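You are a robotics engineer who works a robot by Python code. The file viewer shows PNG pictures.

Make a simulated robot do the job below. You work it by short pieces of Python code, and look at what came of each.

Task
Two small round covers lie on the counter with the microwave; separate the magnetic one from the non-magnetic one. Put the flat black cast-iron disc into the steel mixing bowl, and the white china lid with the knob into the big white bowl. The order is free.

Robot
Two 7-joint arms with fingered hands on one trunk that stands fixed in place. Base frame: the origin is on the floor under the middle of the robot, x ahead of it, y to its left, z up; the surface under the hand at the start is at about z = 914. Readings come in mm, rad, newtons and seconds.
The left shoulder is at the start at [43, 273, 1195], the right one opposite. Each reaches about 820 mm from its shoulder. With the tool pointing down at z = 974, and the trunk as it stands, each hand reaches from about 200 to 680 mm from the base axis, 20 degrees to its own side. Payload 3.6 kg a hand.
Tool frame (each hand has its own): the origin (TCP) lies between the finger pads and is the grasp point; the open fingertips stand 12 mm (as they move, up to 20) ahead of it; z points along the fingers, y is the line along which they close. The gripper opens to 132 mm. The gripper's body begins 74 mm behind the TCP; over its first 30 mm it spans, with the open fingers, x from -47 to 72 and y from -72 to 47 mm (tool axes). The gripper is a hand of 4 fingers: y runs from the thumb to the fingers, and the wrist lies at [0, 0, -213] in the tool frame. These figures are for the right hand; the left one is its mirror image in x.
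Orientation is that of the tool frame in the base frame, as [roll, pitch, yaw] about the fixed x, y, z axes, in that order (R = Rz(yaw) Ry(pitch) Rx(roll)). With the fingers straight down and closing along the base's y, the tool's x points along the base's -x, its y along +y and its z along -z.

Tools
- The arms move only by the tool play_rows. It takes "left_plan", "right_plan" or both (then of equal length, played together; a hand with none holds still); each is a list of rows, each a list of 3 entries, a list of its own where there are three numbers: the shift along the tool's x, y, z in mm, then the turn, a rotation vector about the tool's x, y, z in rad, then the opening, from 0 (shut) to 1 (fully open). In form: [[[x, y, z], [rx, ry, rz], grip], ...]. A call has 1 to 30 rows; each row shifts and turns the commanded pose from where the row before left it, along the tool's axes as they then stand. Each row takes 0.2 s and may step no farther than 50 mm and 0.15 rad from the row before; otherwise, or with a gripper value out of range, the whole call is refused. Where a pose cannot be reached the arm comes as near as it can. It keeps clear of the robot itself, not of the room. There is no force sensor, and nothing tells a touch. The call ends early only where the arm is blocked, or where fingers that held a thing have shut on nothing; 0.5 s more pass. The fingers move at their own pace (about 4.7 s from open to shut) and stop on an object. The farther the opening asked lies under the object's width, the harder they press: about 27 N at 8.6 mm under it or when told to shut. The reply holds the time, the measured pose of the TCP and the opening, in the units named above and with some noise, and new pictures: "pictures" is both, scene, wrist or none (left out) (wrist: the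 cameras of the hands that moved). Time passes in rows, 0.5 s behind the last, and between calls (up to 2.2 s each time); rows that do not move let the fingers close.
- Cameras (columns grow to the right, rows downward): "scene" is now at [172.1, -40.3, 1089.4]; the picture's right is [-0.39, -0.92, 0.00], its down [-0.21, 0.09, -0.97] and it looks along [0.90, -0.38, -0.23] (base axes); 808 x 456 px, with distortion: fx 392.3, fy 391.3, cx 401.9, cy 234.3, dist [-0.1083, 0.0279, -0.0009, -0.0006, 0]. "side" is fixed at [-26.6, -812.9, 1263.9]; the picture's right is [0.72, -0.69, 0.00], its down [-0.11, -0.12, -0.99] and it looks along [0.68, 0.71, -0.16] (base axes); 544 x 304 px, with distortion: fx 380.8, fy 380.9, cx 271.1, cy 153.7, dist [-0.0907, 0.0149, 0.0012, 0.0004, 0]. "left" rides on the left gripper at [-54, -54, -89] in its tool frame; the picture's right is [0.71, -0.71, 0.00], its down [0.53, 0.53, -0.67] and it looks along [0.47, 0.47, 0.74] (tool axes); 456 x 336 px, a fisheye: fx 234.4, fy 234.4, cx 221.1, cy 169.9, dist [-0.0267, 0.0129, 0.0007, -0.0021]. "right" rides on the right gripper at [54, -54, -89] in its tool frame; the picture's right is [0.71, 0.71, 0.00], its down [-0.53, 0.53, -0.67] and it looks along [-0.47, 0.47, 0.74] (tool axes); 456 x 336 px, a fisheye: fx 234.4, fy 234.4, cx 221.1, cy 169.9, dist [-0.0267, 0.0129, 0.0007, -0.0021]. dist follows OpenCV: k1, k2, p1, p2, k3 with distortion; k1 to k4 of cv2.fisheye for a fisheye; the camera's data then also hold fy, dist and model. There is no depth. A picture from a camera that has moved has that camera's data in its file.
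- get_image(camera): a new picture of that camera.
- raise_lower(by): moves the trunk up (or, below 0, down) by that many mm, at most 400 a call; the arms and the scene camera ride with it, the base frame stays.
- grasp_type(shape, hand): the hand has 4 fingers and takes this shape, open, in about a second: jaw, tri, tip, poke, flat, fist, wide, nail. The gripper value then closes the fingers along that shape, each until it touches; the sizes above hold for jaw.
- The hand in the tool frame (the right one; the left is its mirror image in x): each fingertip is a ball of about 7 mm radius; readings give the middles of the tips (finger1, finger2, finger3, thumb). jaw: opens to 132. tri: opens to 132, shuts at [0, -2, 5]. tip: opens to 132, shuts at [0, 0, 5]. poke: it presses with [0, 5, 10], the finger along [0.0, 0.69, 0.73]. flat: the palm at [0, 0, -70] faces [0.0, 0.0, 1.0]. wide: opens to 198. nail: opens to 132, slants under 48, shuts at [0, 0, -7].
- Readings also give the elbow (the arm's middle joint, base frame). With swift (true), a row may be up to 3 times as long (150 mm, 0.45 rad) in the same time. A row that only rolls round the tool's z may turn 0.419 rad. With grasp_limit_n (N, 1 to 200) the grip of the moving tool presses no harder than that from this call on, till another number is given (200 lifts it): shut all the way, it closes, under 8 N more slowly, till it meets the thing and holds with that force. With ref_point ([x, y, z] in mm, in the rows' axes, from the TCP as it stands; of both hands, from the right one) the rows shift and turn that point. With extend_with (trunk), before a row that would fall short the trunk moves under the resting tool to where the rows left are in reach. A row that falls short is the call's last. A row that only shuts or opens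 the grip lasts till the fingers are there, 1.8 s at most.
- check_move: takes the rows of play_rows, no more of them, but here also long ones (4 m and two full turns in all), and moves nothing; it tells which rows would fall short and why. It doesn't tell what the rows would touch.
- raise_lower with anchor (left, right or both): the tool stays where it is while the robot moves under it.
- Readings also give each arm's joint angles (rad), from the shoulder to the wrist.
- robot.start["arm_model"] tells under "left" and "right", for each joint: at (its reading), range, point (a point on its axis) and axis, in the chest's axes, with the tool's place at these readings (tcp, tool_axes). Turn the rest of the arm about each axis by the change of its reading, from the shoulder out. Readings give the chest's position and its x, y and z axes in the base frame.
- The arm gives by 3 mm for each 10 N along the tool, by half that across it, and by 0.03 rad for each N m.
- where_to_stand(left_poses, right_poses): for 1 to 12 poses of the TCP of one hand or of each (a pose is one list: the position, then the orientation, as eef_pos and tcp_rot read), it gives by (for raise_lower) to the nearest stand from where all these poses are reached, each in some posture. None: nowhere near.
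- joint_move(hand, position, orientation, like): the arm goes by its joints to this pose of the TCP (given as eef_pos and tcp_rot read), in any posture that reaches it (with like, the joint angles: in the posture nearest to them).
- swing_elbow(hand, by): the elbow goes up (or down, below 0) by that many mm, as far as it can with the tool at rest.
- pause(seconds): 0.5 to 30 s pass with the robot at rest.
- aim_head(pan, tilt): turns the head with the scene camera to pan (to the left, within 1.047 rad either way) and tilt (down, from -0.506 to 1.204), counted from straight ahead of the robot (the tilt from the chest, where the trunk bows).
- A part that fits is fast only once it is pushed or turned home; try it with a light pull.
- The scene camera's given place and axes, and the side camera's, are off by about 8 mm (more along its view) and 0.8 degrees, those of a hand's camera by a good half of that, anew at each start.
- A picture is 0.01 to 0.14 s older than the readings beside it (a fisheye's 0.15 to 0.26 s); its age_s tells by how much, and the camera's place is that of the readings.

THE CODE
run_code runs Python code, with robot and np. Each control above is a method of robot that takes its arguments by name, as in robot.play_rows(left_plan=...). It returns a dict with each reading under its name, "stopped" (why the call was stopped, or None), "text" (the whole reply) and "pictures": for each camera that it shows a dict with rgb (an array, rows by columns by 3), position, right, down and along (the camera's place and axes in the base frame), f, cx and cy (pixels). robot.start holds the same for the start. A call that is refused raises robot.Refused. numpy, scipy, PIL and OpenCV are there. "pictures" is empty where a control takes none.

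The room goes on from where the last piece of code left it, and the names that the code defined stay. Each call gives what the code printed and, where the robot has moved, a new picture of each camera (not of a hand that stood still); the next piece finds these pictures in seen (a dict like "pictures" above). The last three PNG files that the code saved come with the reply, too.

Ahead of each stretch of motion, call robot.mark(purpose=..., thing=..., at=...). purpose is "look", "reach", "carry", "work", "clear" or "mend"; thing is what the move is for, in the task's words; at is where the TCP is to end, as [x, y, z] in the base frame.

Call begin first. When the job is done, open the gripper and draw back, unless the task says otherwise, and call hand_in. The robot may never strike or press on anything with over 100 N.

Request:
begin()

```text
The code runs in /workdir/runs/start0.
t: 0.0
left_eef_pos: [418.6, -31.4, 1250.4]
left_tcp_rot: [-3.141, -0.002, -3.142]
left_finger_gap: 132.1
left_shape: jaw
left_fingertips: [[-72.5, -0.1, 4.7], [0.2, 72.3, 5.3], [73.2, -0.2, 5.0], [0.4, -73.0, 5.0]]
left_joint angles: [2.138, 0.358, -1.159, 1.012, -1.145, 1.918, -0.335]
left_elbow: [305.5, 211.9, 1353.4]
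right_eef_pos: [388.9, -357.1, 1253.1]
right_tcp_rot: [-3.141, -0.001, 3.141]
right_finger_gap: 131.7
right_shape: jaw
right_fingertips: [[72.0, 0.1, 5.7], [0.4, 71.4, 5.5], [-72.7, -0.3, 4.9], [-0.2, -72.6, 5.4]]
right_joint angles: [1.946, 1.443, -1.23, 1.66, -1.056, 2.011, 2.34]
right_elbow: [185.4, -517.4, 1333.8]
trunk travel left (down, up): [-442.0, 234.0]
chest position: [4.4, 0.4, 1164.3]
chest axes: [[0.9997, -0.0004, -0.0241], [0.0004, 1.0, 0.0001], [0.0241, -0.0001, 0.9997]]
head pan, tilt: [-0.398, 0.229]
at 0 s; pictures: scene, right, left, side
```

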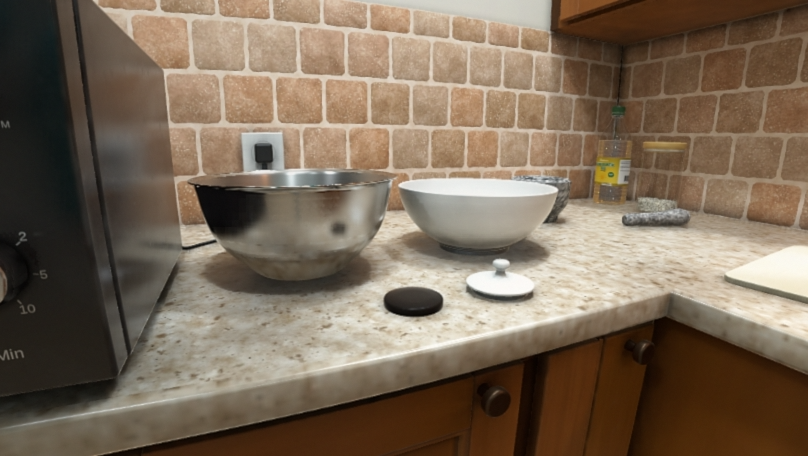

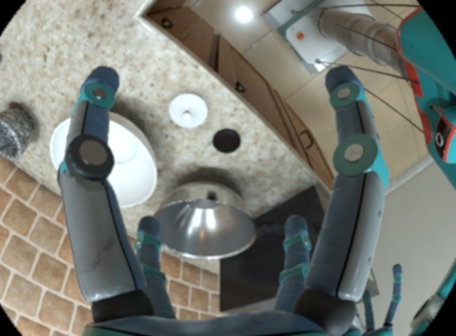

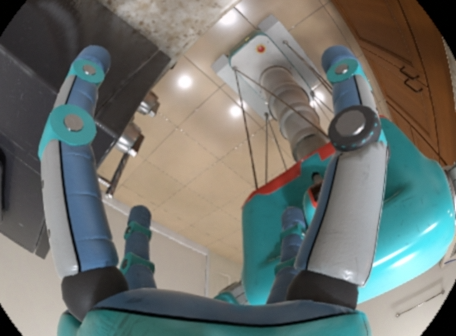

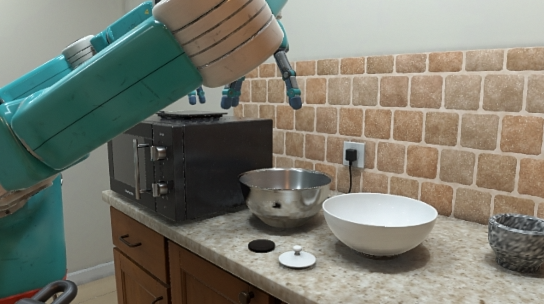

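```python
import cv2
from PIL import Image
S=robot.start
print(S.keys())
for k,v in S['pictures'].items():
    print(k,{a:(b if a!='rgb' else b.shape) for a,b in v.items()})
print(S['arm_model'])
def save(img,name,box=None,s=3):
    if box: img=img[box[1]:box[3],box[0]:box[2]]
    Image.fromarray(cv2.resize(img,None,fx=s,fy=s,interpolation=cv2.INTER_CUBIC)).save(name)
P=S['pictures']
save(P['scene']['rgb'],'a.png',(160,140,600,340),4)
save(P['side']['rgb'],'b.png',(210,140,460,290),6)
save(P['right']['rgb'],'c.png',(20,60,290,280),5)
```

```text
dict_keys(['stopped', 'text', 't', 'left_eef_pos', 'left_tcp_rot', 'left_finger_gap', 'left_shape', 'left_fingertips', 'left_joint angles', 'left_elbow', 'right_eef_pos', 'right_tcp_rot', 'right_finger_gap', 'right_shape', 'right_fingertips', 'right_joint angles', 'right_elbow', 'trunk travel left (down, up)', 'chest position', 'chest axes', 'head pan, tilt', 'pictures', 'arm_model'])
scene {'position': array([ 172.1,  -40.3, 1089.4]), 'right': array([-3.886e-01, -9.214e-01,  3.000e-04]), 'down': array([-0.2091,  0.0879, -0.9739]), 'along': array([ 0.8974, -0.3786, -0.2268]), 'f': 392.3, 'cx': 401.9, 'cy': 234.3, 'fy': 391.3, 'dist': array([-0.1083,  0.0279, -0.0009, -0.0006,  0.    ]), 'model': 'radial', 'age_s': 0.024, 'rgb': (456, 808, 3)}
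right {'position': array([ 333.9, -410.4, 1341.6]), 'right': array([-7.056e-01,  7.086e-01,  1.000e-04]), 'down': array([0.5273, 0.5249, 0.6681]), 'along': array([ 0.4734,  0.4715, -0.7441]), 'f': 234.4, 'cx': 221.1, 'cy': 169.9, 'fy': 234.4, 'dist': array([-0.0267,  0.0129,  0.0007, -0.0021]), 'model': 'fisheye', 'age_s': 0.191, 'rgb': (336, 456, 3)}
left {'position': array([ 472.2,  -84.1, 1340.5]), 'right': array([-7.060e-01, -7.082e-01,  6.000e-04]), 'down': array([-0.5267,  0.5257,  0.668 ]), 'along': array([-0.4733,  0.4713, -0.7442]), 'f': 234.4, 'cx': 221.1, 'cy': 169.9, 'fy': 234.4, 'dist': array([-0.0267,  0.0129,  0.0007, -0.0021]), 'model': 'fisheye', 'age_s': 0.198, 'rgb': (336, 456, 3)}
side {'position': array([ -26.6, -812.9, 1263.9]), 'right': array([ 0.7205, -0.6934,  0.    ]), 'down': array([-0.1135, -0.1179, -0.9865]), 'along': array([ 0.6841,  0.7108, -0.1636]), 'f': 380.8, 'cx': 271.1, 'cy': 153.7, 'fy': 380.9, 'dist': array([-0.0907,  0.0149,  0.0012,  0.0004,  0.    ]), 'model': 'radial', 'age_s': 0.07, 'rgb': (304, 544, 3)}
{'left': {'at': [2.13768, 0.35779, -1.15925, 1.01247, -1.14494, 1.91777, -0.33475], 'range': [[-1.15192, 2.96706], [-0.40143, 2.56563], [-2.56563, 2.56563], [0.03491, 2.51327], [-2.86234, 2.86234], [-2.00713, 2.00713], [-3.00197, 3.00197]], 'point': [[19.0, 214.6, 1.5], [35.9, 273.5, 31.0], [114.7, 263.9, 80.6], [293.6, 212.7, 198.6], [344.8, 143.5, 242.6], [403.9, -30.3, 310.7], [405.2, -30.4, 255.7]], 'axis': [[0.0002, -0.9554, -0.2955], [-0.5376, -0.2493, 0.8055], [-0.8418, 0.1032, -0.5299], [0.5123, -0.1568, -0.8444], [-0.3015, 0.8878, -0.3478], [0.9439, 0.3294, 0.0224], [-0.0239, 0.0005, 0.9997]], 'slides': [False, False, False, False, False, False, False], 'tcp': [408.9, -30.4, 97.9], 'tool_axes': [[-0.9997, -0.0008, -0.0239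], [-0.0008, 1.0, -0.0005], [0.0239, -0.0005, -0.9997]]}, 'right': {'at': [1.94534, 1.44339, -1.23133, 1.66051, -1.05662, 2.01114, 2.34084], 'range': [[-1.15192, 2.96706], [-0.40143, 2.56563], [-2.56563, 2.56563], [0.03491, 2.51327], [-2.86234, 2.86234], [-2.00713, 2.00713], [-3.00197, 3.00197]], 'point': [[19.0, -214.5, 1.5], [37.7, -274.4, 27.8], [73.7, -351.6, 66.5], [177.6, -515.4, 171.0], [249.5, -479.9, 225.0], [374.7, -356.7, 311.6], [376.0, -356.6, 256.6]], 'axis': [[-0.0003, -0.9553, 0.2956], [0.3667, -0.2751, -0.8888], [0.3854, -0.8246, 0.4142], [-0.6277, 0.0947, 0.7727], [0.6391, 0.6294, 0.4421], [-0.6957, 0.7182, -0.0167], [0.0243, 0.0002, -0.9997]], 'slides': [False, False, False, False, False, False, False], 'tcp': [379.8, -356.6, 98.8], 'tool_axes': [[-0.9997, 0.0004, -0.0243], [0.0004, 1.0, 0.0003], [0.0243, 0.0002, -0.9997]]}}
at 0 s; pictures: a.png, b.png, c.png
```

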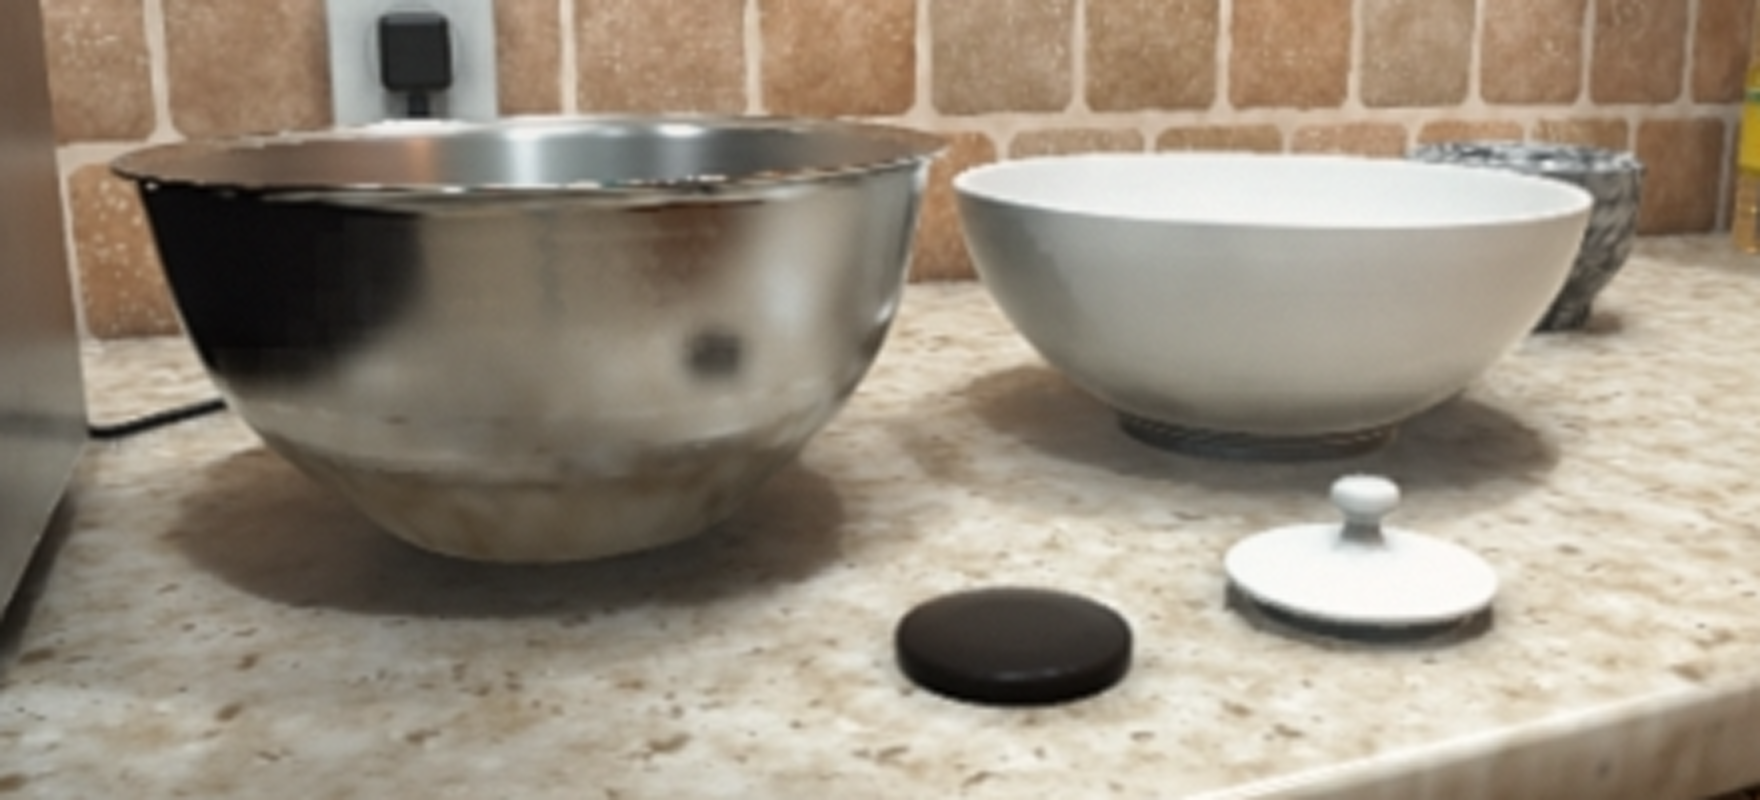

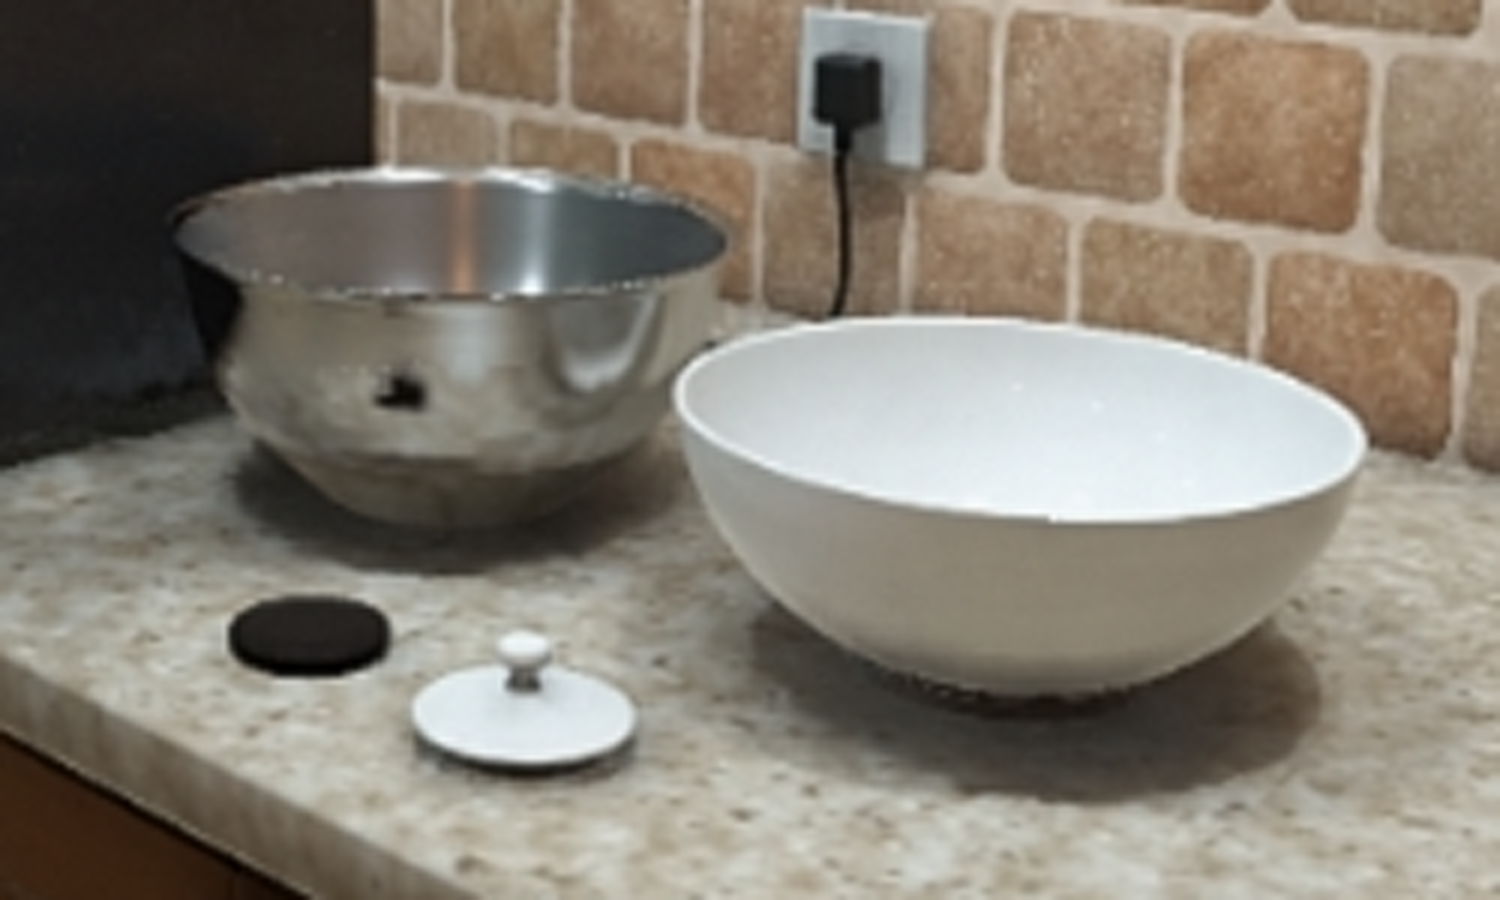

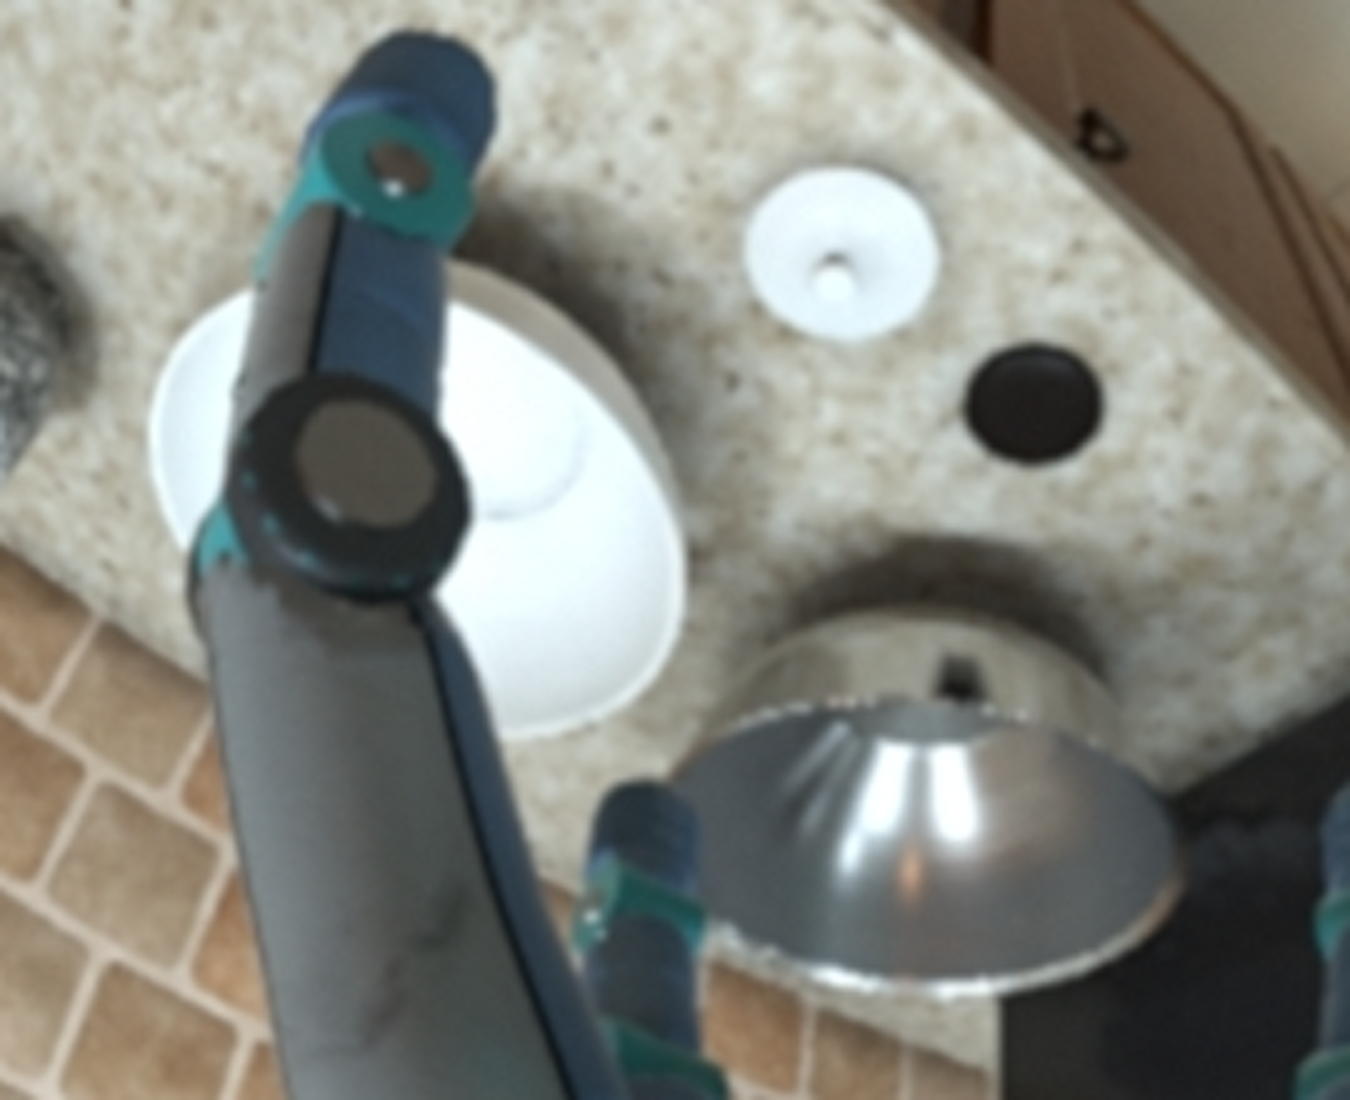

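```python
from scipy.spatial.transform import Rotation as Rot
from scipy.optimize import least_squares
def Kof(c): return np.array([[c['f'],0,c['cx']],[0,c['fy'],c['cy']],[0,0,1.]])
def Rc(c): return np.array([c['right'],c['down'],c['along']])
def ray(c,u,v):
    p=np.array([[[u,v]]],float)
    if c['model']=='fisheye': n=cv2.fisheye.undistortPoints(p,Kof(c),np.array(c['dist'],float))[0,0]
    else: n=cv2.undistortPointsIter(p,Kof(c),np.array(c['dist'],float),None,None,(3,100,1e-9))[0,0]
    d=Rc(c).T@np.array([n[0],n[1],1]); return np.array(c['position'],float),d/np.linalg.norm(d)
def proj(c,X):
    X=np.atleast_2d(np.array(X,float)); Y=(X-c['position'])@Rc(c).T
    if c['model']=='fisheye':
        r=np.hypot(Y[:,0],Y[:,1]); th=np.arctan2(r,Y[:,2]); k=c['dist']
        td=th*(1+k[0]*th**2+k[1]*th**4+k[2]*th**6+k[3]*th**8)
        return np.c_[c['f']*td*Y[:,0]/r+c['cx'],c['fy']*td*Y[:,1]/r+c['cy']]
    return cv2.projectPoints(Y,np.zeros(3),np.zeros(3),Kof(c),np.array(c['dist'],float))[0][:,0]
def onz(c,u,v,z):
    o,d=ray(c,u,v); return o+d*(z-o[2])/d[2]
def tri(rs):
    A=np.zeros((3,3));b=np.zeros(3)
    for o,d in rs:
        M=np.eye(3)-np.outer(d,d);A+=M;b+=M@o
    X=np.linalg.solve(A,b)
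    return X,[round(float(np.linalg.norm(np.cross(X-o,d))),1) for o,d in rs]
np.set_printoptions(precision=1,suppress=True)
a=lambda x,y:(160+(x+.5)/4-.5,140+(y+.5)/4-.5)
b=lambda x,y:(210+(x+.5)/6-.5,140+(y+.5)/6-.5)
c_=lambda x,y:(20+(x+.5)/5-.5,60+(y+.5)/5-.5)
sc,sd,rt=P['scene'],P['side'],P['right']
for n,pa,pb,pc in [('disc top',(1013,632),(310,629),(1034,407)),('knob',(1365,494),(524,651),(834,284)),('lid',(1361,572),(524,714),(842,253))]:
    rs=[ray(sc,*a(*pa)),ray(sd,*b(*pb)),ray(rt,*c_(*pc))]
    print(n,tri(rs),tri(rs[:2]),tri(rs[1:]),tri([rs[0],rs[2]]))
def circ(cx,cy,z,r,n=360):
    t=np.linspace(0,2*np.pi,n);return np.c_[cx+r*np.cos(t),cy+r*np.sin(t),np.full(n,z)]
def fitc(obs,x0):
    def f(x):
        out=[]
        for c,pts in obs:
            q=proj(c,circ(*x,n=3000))
            for p in pts: out.append(np.min(np.linalg.norm(q-p,axis=1)))
        return out
    r=least_squares(f,x0,diff_step=1e-3);return r.x,r.fun
print('steel',fitc([(sc,[a(*p) for p in [(110,168),(300,190),(500,191),(750,181),(948,147),(600,118),(300,128)]]),(sd,[b(*p) for p in [(168,225),(300,290),(450,299),(620,290),(735,240),(600,180),(450,168),(300,178)]]),(rt,[c_(*p) for p in [(900,700),(1050,722),(1188,860),(1100,965),(950,997),(800,975),(750,728)]])],[650,-100,1030,125]))
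print('white',fitc([(sc,[a(*p) for p in [(952,184),(1100,217),(1300,228),(1500,223),(1594,200),(1400,162),(1200,153)]]),(sd,[b(*p) for p in [(674,398),(800,480),(1050,520),(1250,508),(1368,440),(1200,345),(950,317),(800,325)]]),(rt,[c_(*p) for p in [(150,430),(200,322),(520,335),(640,460),(686,580),(620,710),(520,738)]])],[650,-400,1010,125]))
print('disc',fitc([(sc,[a(*p) for p in [(895,636),(1013,587),(1133,634),(1013,680)]]),(sd,[b(*p) for p in [(229,630),(310,596),(391,630)]]),(rt,[c_(*p) for p in [(965,405),(1034,466),(1103,405)]])],[500,-200,925,27]))
print('lid',fitc([(sc,[a(*p) for p in [(1224,568),(1370,623),(1499,578),(1290,528),(1440,535)]]),(sd,[b(*p) for p in [(412,714),(524,765),(637,716),(470,670)]]),(rt,[c_(*p) for p in [(745,250),(842,166),(940,255),(845,341)]])],[500,-300,925,37]))
```

```text
disc top (array([ 529.7, -202.3,  923.5]), [4.6, 7.3, 5.0]) (array([ 528.9, -205.2,  922.4]), [5.4, 5.4]) (array([ 539.6, -189.9,  909. ]), [0.9, 0.9]) (array([ 527.6, -201.6,  930.2]), [1.6, 1.6])
knob (array([ 528.6, -312.3,  949.6]), [5.3, 7.7, 7.1]) (array([ 526.3, -316.9,  948.7]), [5.1, 5.1]) (array([ 540.9, -301.8,  934.2]), [0.4, 0.4]) (array([ 525.8, -310.3,  956.9]), [3.6, 3.6])
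lid (array([ 528.3, -312.8,  925.7]), [5.0, 7.0, 6.8]) (array([ 526.5, -317.2,  924.9]), [4.6, 4.6]) (array([ 539.4, -303. ,  911. ]), [0.8, 0.8]) (array([ 525.3, -310.5,  933. ]), [3.4, 3.4])
steel (array([ 699.2, -112.6, 1045.7,  131.5]), array([1.4, 2.4, 1.9, 1.3, 0.5, 2. , 3.1, 1. , 5.5, 5.4, 5.5, 2.3, 4.8,
       4.4, 4.7, 1.8, 0.7, 0.2, 0.5, 0.2, 0.4, 3.6]))
white (array([ 705.7, -391.8, 1019.4,  125.8]), array([0.7, 2.6, 2.4, 2.2, 2.8, 2.6, 3. , 0.9, 4.3, 4.9, 4.6, 1.9, 3.6,
       4.2, 4.1, 2.1, 4.9, 2.6, 1.9, 0.7, 2.4, 1.8]))
disc (array([ 528.2, -204. ,  927.1,   32.1]), array([0.1, 1.6, 0.4, 1.6, 2. , 4.1, 2.2, 2.1, 1.9, 0.1]))
lid (array([ 527.8, -315.1,  928.8,   40.7]), array([1.2, 0.6, 0.5, 1. , 2.5, 1.6, 4.3, 0.9, 4.1, 2.5, 4.6, 1.5, 3.3]))
at 0 s; pictures: none, as the robot has not moved
```

```python
np.set_printoptions(precision=2,suppress=True)
def adj(c,p):
    d=dict(c); R=Rot.from_rotvec(p[3:6]).as_matrix()
    d['position']=np.array(c['position'])+p[:3]
    for k in('right','down','along'): d[k]=R@np.array(c[k])
    return d
def cres(c,pts,x):
    q=proj(c,circ(*x,n=721)); out=[]
    for p in pts:
        i=np.argmin(np.linalg.norm(q[:-1]-p,axis=1)); t=q[i+1]-q[i-1 if i>0 else -2]; t/=np.linalg.norm(t)
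        e=np.array(p)-q[i]; out.append(t[0]*e[1]-t[1]*e[0])
    return out
OBS={'steel':[[a(*p) for p in [(110,168),(300,190),(500,191),(750,181),(948,147),(600,118),(300,128)]],[b(*p) for p in [(168,225),(300,290),(450,299),(620,290),(735,240),(600,180),(450,168),(300,178)]],[c_(*p) for p in [(900,700),(1050,722),(1188,860),(1100,965),(950,997),(800,975),(750,728)]]],
'white':[[a(*p) for p in [(952,184),(1100,217),(1300,228),(1500,223),(1594,200),(1400,162),(1200,153)]],[b(*p) for p in [(674,398),(800,480),(1050,520),(1250,508),(1368,440),(1200,345),(950,317),(800,325)]],[c_(*p) for p in [(150,430),(200,322),(520,335),(640,460),(686,580),(620,710),(520,738)]]],
'disc':[[a(*p) for p in [(895,636),(1013,587),(1133,634)]],[b(*p) for p in [(229,630),(310,596),(391,630)]],[c_(*p) for p in [(965,405),(1034,466),(1103,405)]]],
'lid':[[a(*p) for p in [(1224,568),(1370,623),(1499,578),(1290,528),(1440,535)]],[b(*p) for p in [(412,714),(524,765),(637,716),(470,670)]],[c_(*p) for p in [(745,250),(842,166),(940,255),(845,341)]]]}
discbot=[[a(1013,704)],[b(310,677)],[c_(1034,342)]]
knob=[a(1365,494),b(524,651),c_(834,284)]
def F(x):
    cams=[adj(c,x[6*i:6*i+6]) for i,c in enumerate((sc,sd,rt))]; r=[]
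    for i,s in enumerate((1,1,.55)):
        r+=list(x[6*i:6*i+3]/(6*s))+list(x[6*i+3:6*i+6]/(0.009*s))
    for j,n in enumerate(OBS):
        for c,pts in zip(cams,OBS[n]): r+=list(np.array(cres(c,pts,x[18+4*j:22+4*j]))/.5)
    d=x[26:30].copy();d[2]=914.5
    for c,pts in zip(cams,discbot): r+=list(np.array(cres(c,pts,d))/.5)
    for c,p in zip(cams,knob): r+=list((proj(c,[x[30],x[31],x[34]])[0]-p)/.5)
    return np.array(r)
x0=np.r_[np.zeros(18),699,-112,1045,131,705,-392,1019,126,528,-204,925,32,528,-315,927,41,950]
r=least_squares(F,x0,x_scale=np.r_[np.tile([1,1,1,.002,.002,.002],3),np.ones(17)],loss='soft_l1')
x=r.x;print(r.cost,x[:18].reshape(3,6)*[1,1,1,57.3,57.3,57.3],x[18:34].reshape(4,4),x[34])
CA=x[:18].reshape(3,6).copy()
sc2,sd2,rt2=[adj(c,CA[i]) for i,c in enumerate((sc,sd,rt))]
print('mw top back corner',tri([ray(sc2,163,69),ray(sd2,272,119)]))
print('mw front bottom',onz(sc2,120,377,925),onz(sd2,176,222,925), 'back',onz(sc2,182,252,925))
print('wall',onz(sc2,190,224,914),onz(sd2,460,219,914),'edge',onz(sc2,400,360,914))
for p in ([528,-204,920],[528,-314,940],[695,-112,930],[700,-390,945],[695,-112,1080],[700,-390,1070]):
    print(p,robot.where_to_stand(right_poses=[p+[np.pi,0,np.pi]])['text'])
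```

```text
14.154547019156814 [[ 6.51  2.37 -6.61 -0.1   0.58  0.55]
 [-0.98  0.51  5.47  0.25  0.11  0.07]
 [-1.1  -0.85 -0.71 -0.12  0.29 -0.04]] [[ 701.56 -104.46 1037.31  130.11]
 [ 713.6  -386.61 1012.36  126.14]
 [ 530.48 -196.2   921.08   31.23]
 [ 530.83 -306.85  922.35   39.84]] 945.5684873935595
mw top back corner (array([ 811.22,   57.69, 1182.35]), [0.3, 0.3])
mw front bottom [460.    57.05 925.  ] [460.29  67.41 925.  ] back [793.76  56.12 925.  ]
wall [1065.9    75.27  914.  ] [1057.62 -453.38  914.  ] edge [ 432.49 -141.62  914.  ]
[528, -204, 920] by: -100.0
[528, -314, 940] by: 0.0
[695, -112, 930] by: None
[700, -390, 945] by: None
[695, -112, 1080] by: None
[700, -390, 1070] by: None
at 0 s; pictures: scene, side
```

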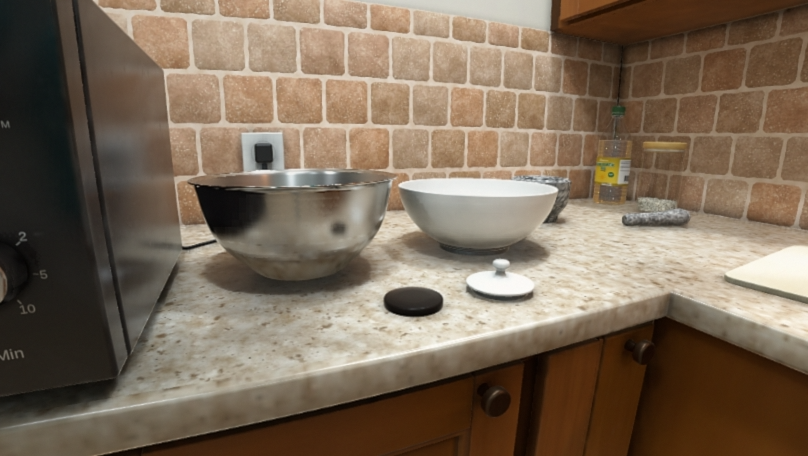

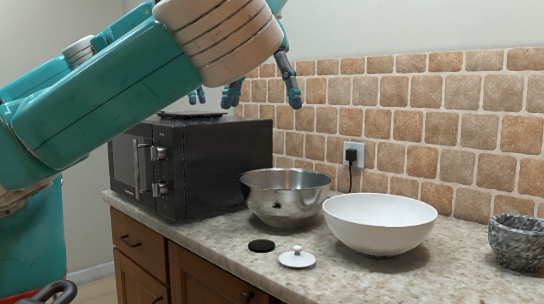

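```python
AM=S['arm_model']
def fk(q,hand='right',st=None):
    st=st or S; m=AM[hand]; R=np.eye(3); t=np.zeros(3); pts=[]
    for i in range(7):
        p=np.array(m['point'][i]); ax=np.array(m['axis'][i]); ax/=np.linalg.norm(ax)
        pts.append(R@p+t)
        Ri=Rot.from_rotvec(ax*(q[i]-m['at'][i])).as_matrix()
        t=t+R@(p-Ri@p); R=R@Ri
    C=np.array(st['chest axes']).T; c0=np.array(st['chest position'])
    return C@(R@np.array(m['tcp'])+t)+c0, C@R@np.array(m['tool_axes']).T, np.array([C@p+c0 for p in pts])
q0=np.array(S['right_joint angles']); print(fk(q0))
def ik(p,R,qs,hand='right',st=None):
    rg=np.array(AM[hand]['range'])
    def f(q):
        pp,RR,_=fk(q,hand,st); return np.r_[pp-p,300*Rot.from_matrix(RR@R.T).as_rotvec(),0.5*(q-qs)]
    r=least_squares(f,np.clip(qs,rg[:,0]+1e-3,rg[:,1]-1e-3),bounds=(rg[:,0],rg[:,1])); return r.x,np.linalg.norm(r.fun[:6])
R0=np.diag([-1.,1,-1])
def ori(yaw,tilt=0,az=0):
    # yaw about vertical from R0; then lean so that fingers point toward azimuth az (deg)
    azr=np.radians(az); ax=np.array([np.sin(azr),-np.cos(azr),0])
    return Rot.from_rotvec(ax*np.radians(tilt)).as_matrix()@Rot.from_euler('z',yaw,degrees=True).as_matrix()@R0
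def rpy(R): return list(Rot.from_matrix(R).as_euler('xyz'))
def Rof(r): return Rot.from_euler('xyz',r).as_matrix()
def longrows(p,R,wps):
    rows=[]
    for p2,R2,g in wps:
        rows.append([list(map(float,R.T@(np.array(p2)-p))),list(map(float,Rot.from_matrix(R.T@R2).as_rotvec())),float(g)]); p,R=np.array(p2,float),R2
    return rows
print(ori(0,20,0)[:,2])
for t in (12,16,20,24,28):
    print(t,robot.where_to_stand(right_poses=[[692,-107,940]+rpy(ori(0,t,14.4))])['text'],robot.where_to_stand(right_poses=[[708,-386,960]+rpy(ori(0,t,-9.6))])['text'])
pS,RS=np.array(S['right_eef_pos']),Rof(S['right_tcp_rot'])
for yaw in (-120,-75,-30,0,30,60,105,150):
    r=robot.check_move(right_plan=longrows(pS,RS,[([530,-196,1030],ori(yaw),.6),([530,-196,930],ori(yaw),.6)]))
    print(yaw,r['text'])
```

```text
(array([ 386.31, -355.96, 1254.48]), array([[-1., -0.,  0.],
       [-0.,  1.,  0.],
       [-0.,  0., -1.]]), array([[  23.34, -214.11, 1165.32],
       [  42.64, -274.01, 1191.17],
       [  79.56, -351.21, 1229.01],
       [ 185.89, -514.98, 1331.07],
       [ 258.97, -479.51, 1383.47],
       [ 386.05, -356.34, 1467.34],
       [ 386.1 , -356.17, 1412.32]]))
[ 0.34  0.   -0.94]
12 by: None by: None
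16 by: None by: None
20 by: None by: None
24 by: None by: None
28 by: -100.0 by: -100.0
-120 right hand would fall short: row 1, 2 (row 1: joint 3, 7 at its end (1 is at the shoulder); short by 160.0 mm and 1.082 rad; another posture of the arm reaches the last pose; with extend_with the robot looks for a place from which the rows are in reach)
right fingertips at the last pose, as now bent (base frame): [[565.0, -133.0, 926.0], [592.0, -231.0, 926.0], [493.0, -258.0, 926.0], [466.0, -159.0, 926.0]]
-75 right hand would fall short: row 1, 2 (row 1: joint 3, 7 at its end (1 is at the shoulder); short by 65.0 mm and 0.279 rad; another posture of the arm reaches the last pose; with extend_with the robot looks for a place from which the rows are in reach)
right fingertips at the last pose, as now bent (base frame): [[511.0, -126.0, 926.0], [599.0, -177.0, 926.0], [548.0, -265.0, 926.0], [459.0, -214.0, 926.0]]
-30 every row is in reach
right fingertips at the last pose, as now bent (base frame): [[467.0, -159.0, 926.0], [565.0, -133.0, 926.0], [592.0, -231.0, 926.0], [493.0, -258.0, 926.0]]
0 every row is in reach
right fingertips at the last pose, as now bent (base frame): [[457.0, -195.0, 926.0], [529.0, -123.0, 926.0], [601.0, -195.0, 926.0], [529.0, -268.0, 926.0]]
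30 every row is in reach
right fingertips at the last pose, as now bent (base frame): [[467.0, -231.0, 926.0], [493.0, -133.0, 926.0], [592.0, -159.0, 926.0], [566.0, -258.0, 926.0]]
60 every row is in reach
right fingertips at the last pose, as now bent (base frame): [[493.0, -258.0, 926.0], [467.0, -159.0, 926.0], [565.0, -133.0, 926.0], [593.0, -232.0, 926.0]]
105 every row is in reach
right fingertips at the last pose, as now bent (base frame): [[548.0, -265.0, 926.0], [460.0, -214.0, 926.0], [511.0, -126.0, 926.0], [600.0, -176.0, 926.0]]
150 every row is in reach
right fingertips at the last pose, as now bent (base frame): [[592.0, -231.0, 926.0], [493.0, -258.0, 926.0], [467.0, -159.0, 926.0], [566.0, -132.0, 926.0]]
at 0 s; pictures: scene, side
```

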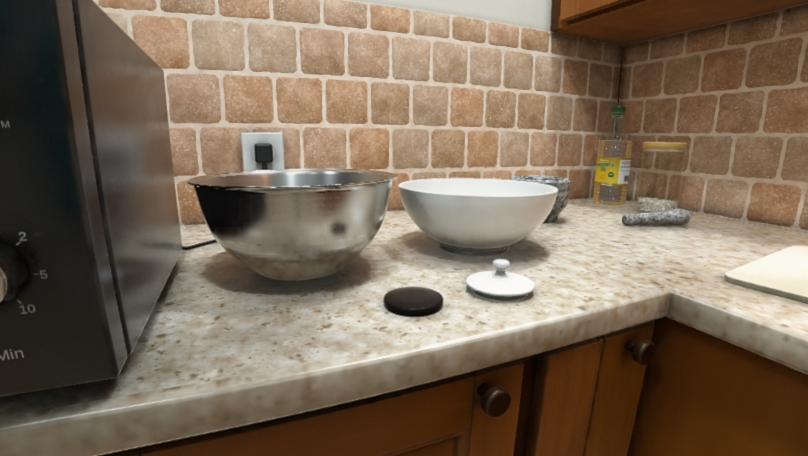

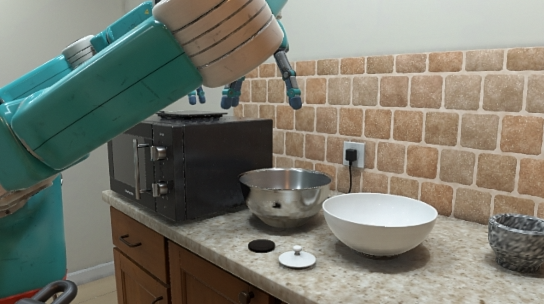

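```python
def chk(wps,p=None,R=None):
    r=robot.check_move(right_plan=longrows(pS if p is None else p,RS if R is None else R,wps)); return r['text'].split('\n')[0]
qs=np.array([1.6,.3,-1.2,.5,-.3,1.2,1.])
for t in (16,18,20,22,24,26,28):
    q,e=ik(np.array([695,-106,940]),ori(14,t,14.4),qs); q2,e2=ik(np.array([710,-386,960]),ori(-10,t,-9.6),qs)
    q3,e3=ik(np.array([660,-115,1080]),ori(14,t,14.4),qs)
    print(t,q,round(e,1),q2,round(e2,1),q3,round(e3,1))
for yaw in (-30,14,60,150):
  for t in (22,25,28):
    print(yaw,t,chk([([530,-196,1030],ori(yaw),.6),([530,-196,930],ori(yaw),.6),([535,-194,1070],ori(yaw,8,14.4),.6),([660,-115,1085],ori(yaw,t-3,14.4),.6),([680,-110,1000],ori(yaw,t-2,14.4),.6),([695,-106,940],ori(yaw,t,14.4),.6)]))
```

```text
16 [ 1.61  0.13 -1.66  0.19 -1.22  1.17  1.68] 10.7 [ 1.52  0.54 -1.67  0.19 -1.2   1.2   1.68] 11.5 [ 1.94  0.41 -1.95  0.66 -0.91  1.23  1.85] 0.0
18 [ 1.61  0.13 -1.73  0.19 -1.16  1.13  1.68] 4.9 [ 1.52  0.54 -1.71  0.19 -1.17  1.17  1.68] 5.7 [ 1.96  0.45 -1.97  0.76 -0.92  1.16  1.89] 0.0
20 [ 1.65  0.18 -1.95  0.31 -0.96  1.05  1.73] 0.0 [ 1.53  0.52 -1.91  0.17 -0.96  1.13  1.66] 0.0 [ 1.98  0.48 -2.    0.84 -0.93  1.09  1.93] 0.0
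22 [ 1.7   0.26 -2.01  0.51 -0.95  0.94  1.82] 0.0 [ 1.6   0.66 -2.01  0.49 -0.97  0.98  1.81] 0.0 [ 2.    0.51 -2.02  0.91 -0.93  1.02  1.96] 0.0
24 [ 1.73  0.3  -2.06  0.63 -0.95  0.85  1.88] 0.0 [ 1.63  0.71 -2.06  0.62 -0.98  0.9   1.88] 0.0 [ 2.02  0.53 -2.05  0.98 -0.94  0.96  2.  ] 0.0
26 [ 1.76  0.33 -2.12  0.72 -0.94  0.77  1.93] 0.0 [ 1.66  0.74 -2.11  0.71 -0.98  0.82  1.93] 0.0 [ 2.05  0.55 -2.08  1.03 -0.95  0.89  2.03] 0.0
28 [ 1.79  0.34 -2.18  0.79 -0.92  0.68  1.97] 0.0 [ 1.69  0.76 -2.17  0.79 -0.99  0.74  1.98] 0.0 [ 2.07  0.56 -2.13  1.09 -0.94  0.82  2.06] 0.0
-30 22 every row is in reach
-30 25 every row is in reach
-30 28 every row is in reach
14 22 every row is in reach
14 25 every row is in reach
14 28 every row is in reach
60 22 every row is in reach
60 25 every row is in reach
60 28 every row is in reach
150 22 every row is in reach
150 25 every row is in reach
150 28 every row is in reach
at 0 s; pictures: scene, side
```

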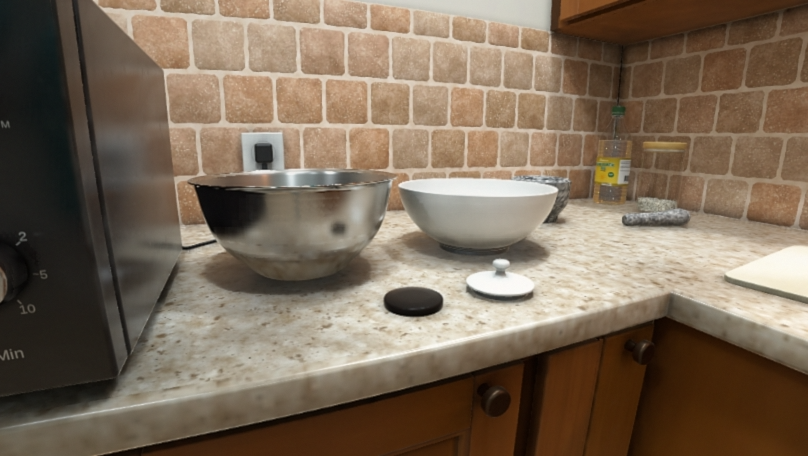

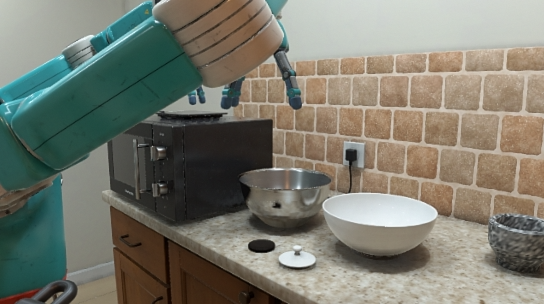

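```python
from scipy.interpolate import PchipInterpolator
def path(p,R,g,wps,step=38,rstep=.13,nmin=3,ease=.6):
    ps=np.array([p]+[w[0] for w in wps],float); Rs=[R]+[w[1] for w in wps]; gs=np.array([g]+[w[2] for w in wps])
    rv=np.array([Rot.from_matrix(R.T@r).as_rotvec() for r in Rs])
    d=[max(np.linalg.norm(ps[i+1]-ps[i])/step,Rot.from_matrix(Rs[i].T@Rs[i+1]).magnitude()/rstep,1e-3) for i in range(len(wps))]
    s=np.r_[0,np.cumsum(d)]; f=PchipInterpolator(s,np.c_[ps,rv,gs])
    n=max(nmin,int(np.ceil(s[-1])))
    while True:
        u=np.arange(1,n+1)/n; u=(1-ease)*u+ease*(3*u**2-2*u**3); V=f(u*s[-1])
        W=[(v[:3],R@Rot.from_rotvec(v[3:6]).as_matrix(),float(np.clip(v[6],0,1))) for v in V]
        rows=longrows(np.array(p,float),R,W)
        if all(np.linalg.norm(r[0])<=min(49,step*1.25) and np.linalg.norm(r[1])<=.148 for r in rows): return rows,W
        n+=1
def show(r):
    print(r['stopped'],r['t'],r['right_eef_pos'],r['right_tcp_rot'],r['right_finger_gap'],r['right_fingertips'],r['right_joint angles'],r['right_elbow'],r['chest position'],r['left_eef_pos'])
tgt=[511,-206,990]
rows,W=path(pS,RS,1,[([480,-235,1110],ori(50),.7),(tgt,ori(70),.63)])
print(len(rows),robot.check_move(right_plan=rows)['text'])
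robot.mark(purpose='reach',thing='flat black cast-iron disc',at=tgt)
r1=robot.play_rows(right_plan=rows); show(r1)
cmd=W[-1]
```

```text
11 every row is in reach
right fingertips at the last pose, as now bent (base frame): [[486.0, -273.0, 986.0], [443.0, -181.0, 986.0], [535.0, -138.0, 986.0], [579.0, -230.0, 986.0]]
None 3.5 [510.4, -206.2, 988.9] [-3.141, 0.003, -1.92] 82.7 [[48.2, 0.0, 4.6], [-0.4, 48.2, 5.0], [-47.8, -0.4, 5.0], [0.0, -46.9, 4.8]] [1.593, 0.911, -1.449, 1.552, -1.398, 1.447, 1.297] [317.9, -422.9, 1232.5] [4.5, 0.5, 1164.7] [418.6, -31.5, 1250.5]
at 3 s; pictures: scene, right, side
```

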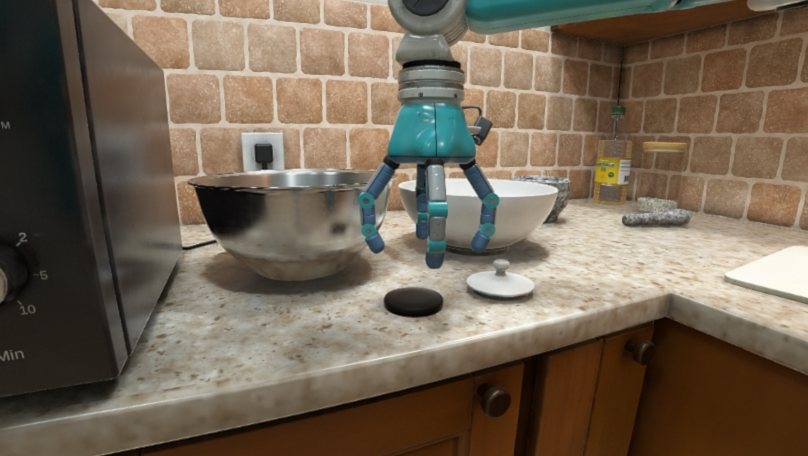

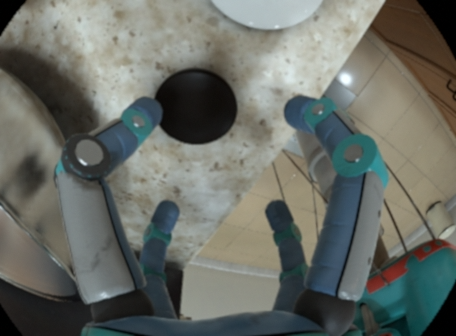

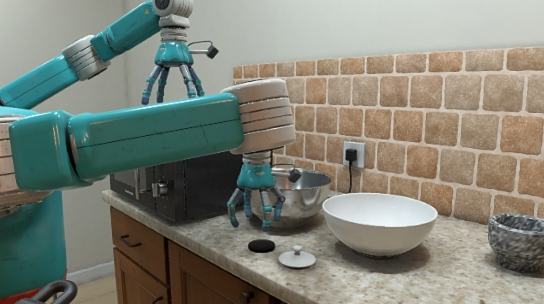

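```python
V1=dict(seen)
def tips(r):
    return np.array(r['right_eef_pos'])+np.array(r['right_fingertips'])@Rof(r['right_tcp_rot']).T
def over(c,name,box,s,pts=(),curves=(),balls=()):
    img=c['rgb'][box[1]:box[3],box[0]:box[2]]; img=cv2.resize(img,None,fx=s,fy=s,interpolation=cv2.INTER_CUBIC).copy()
    T=lambda X:(proj(c,X)-box[:2]+.5)*s-.5
    for X in pts:
        q=T(X)[0]; cv2.circle(img,(int(round(q[0])),int(round(q[1]))),2,(255,0,0),-1)
    curves=list(curves)
    for X,rad in balls:
        d=X-c['position'];d/=np.linalg.norm(d);e1=np.cross(d,[0,0,1.]);e1/=np.linalg.norm(e1);e2=np.cross(d,e1);t=np.linspace(0,2*np.pi,40)
        curves.append(X+rad*(np.outer(np.cos(t),e1)+np.outer(np.sin(t),e2)))
    for C in curves: cv2.polylines(img,[np.round(T(C)).astype(np.int32)],False,(255,40,40),1)
    Image.fromarray(img).save(name)
T1=tips(r1);print(T1)
cur=[circ(*x[26:30]),circ(*x[30:34])]
over(adj(V1['scene'],CA[0]),'a.png',(340,150,560,330),6,T1,cur,[(t,7) for t in T1])
over(adj(V1['side'],CA[1]),'b.png',(210,160,330,280),9,T1,cur,[(t,7) for t in T1])
over(V1['right'],'c.png',(100,0,350,250),5,T1,cur,[(t,7) for t in T1])
```

```text
[[ 493.92 -251.48  984.16]
 [ 465.25 -189.32  983.87]
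 [ 527.14 -161.41  984.04]
 [ 554.48 -222.23  984.13]]
at 3 s; pictures: a.png, b.png, c.png
```

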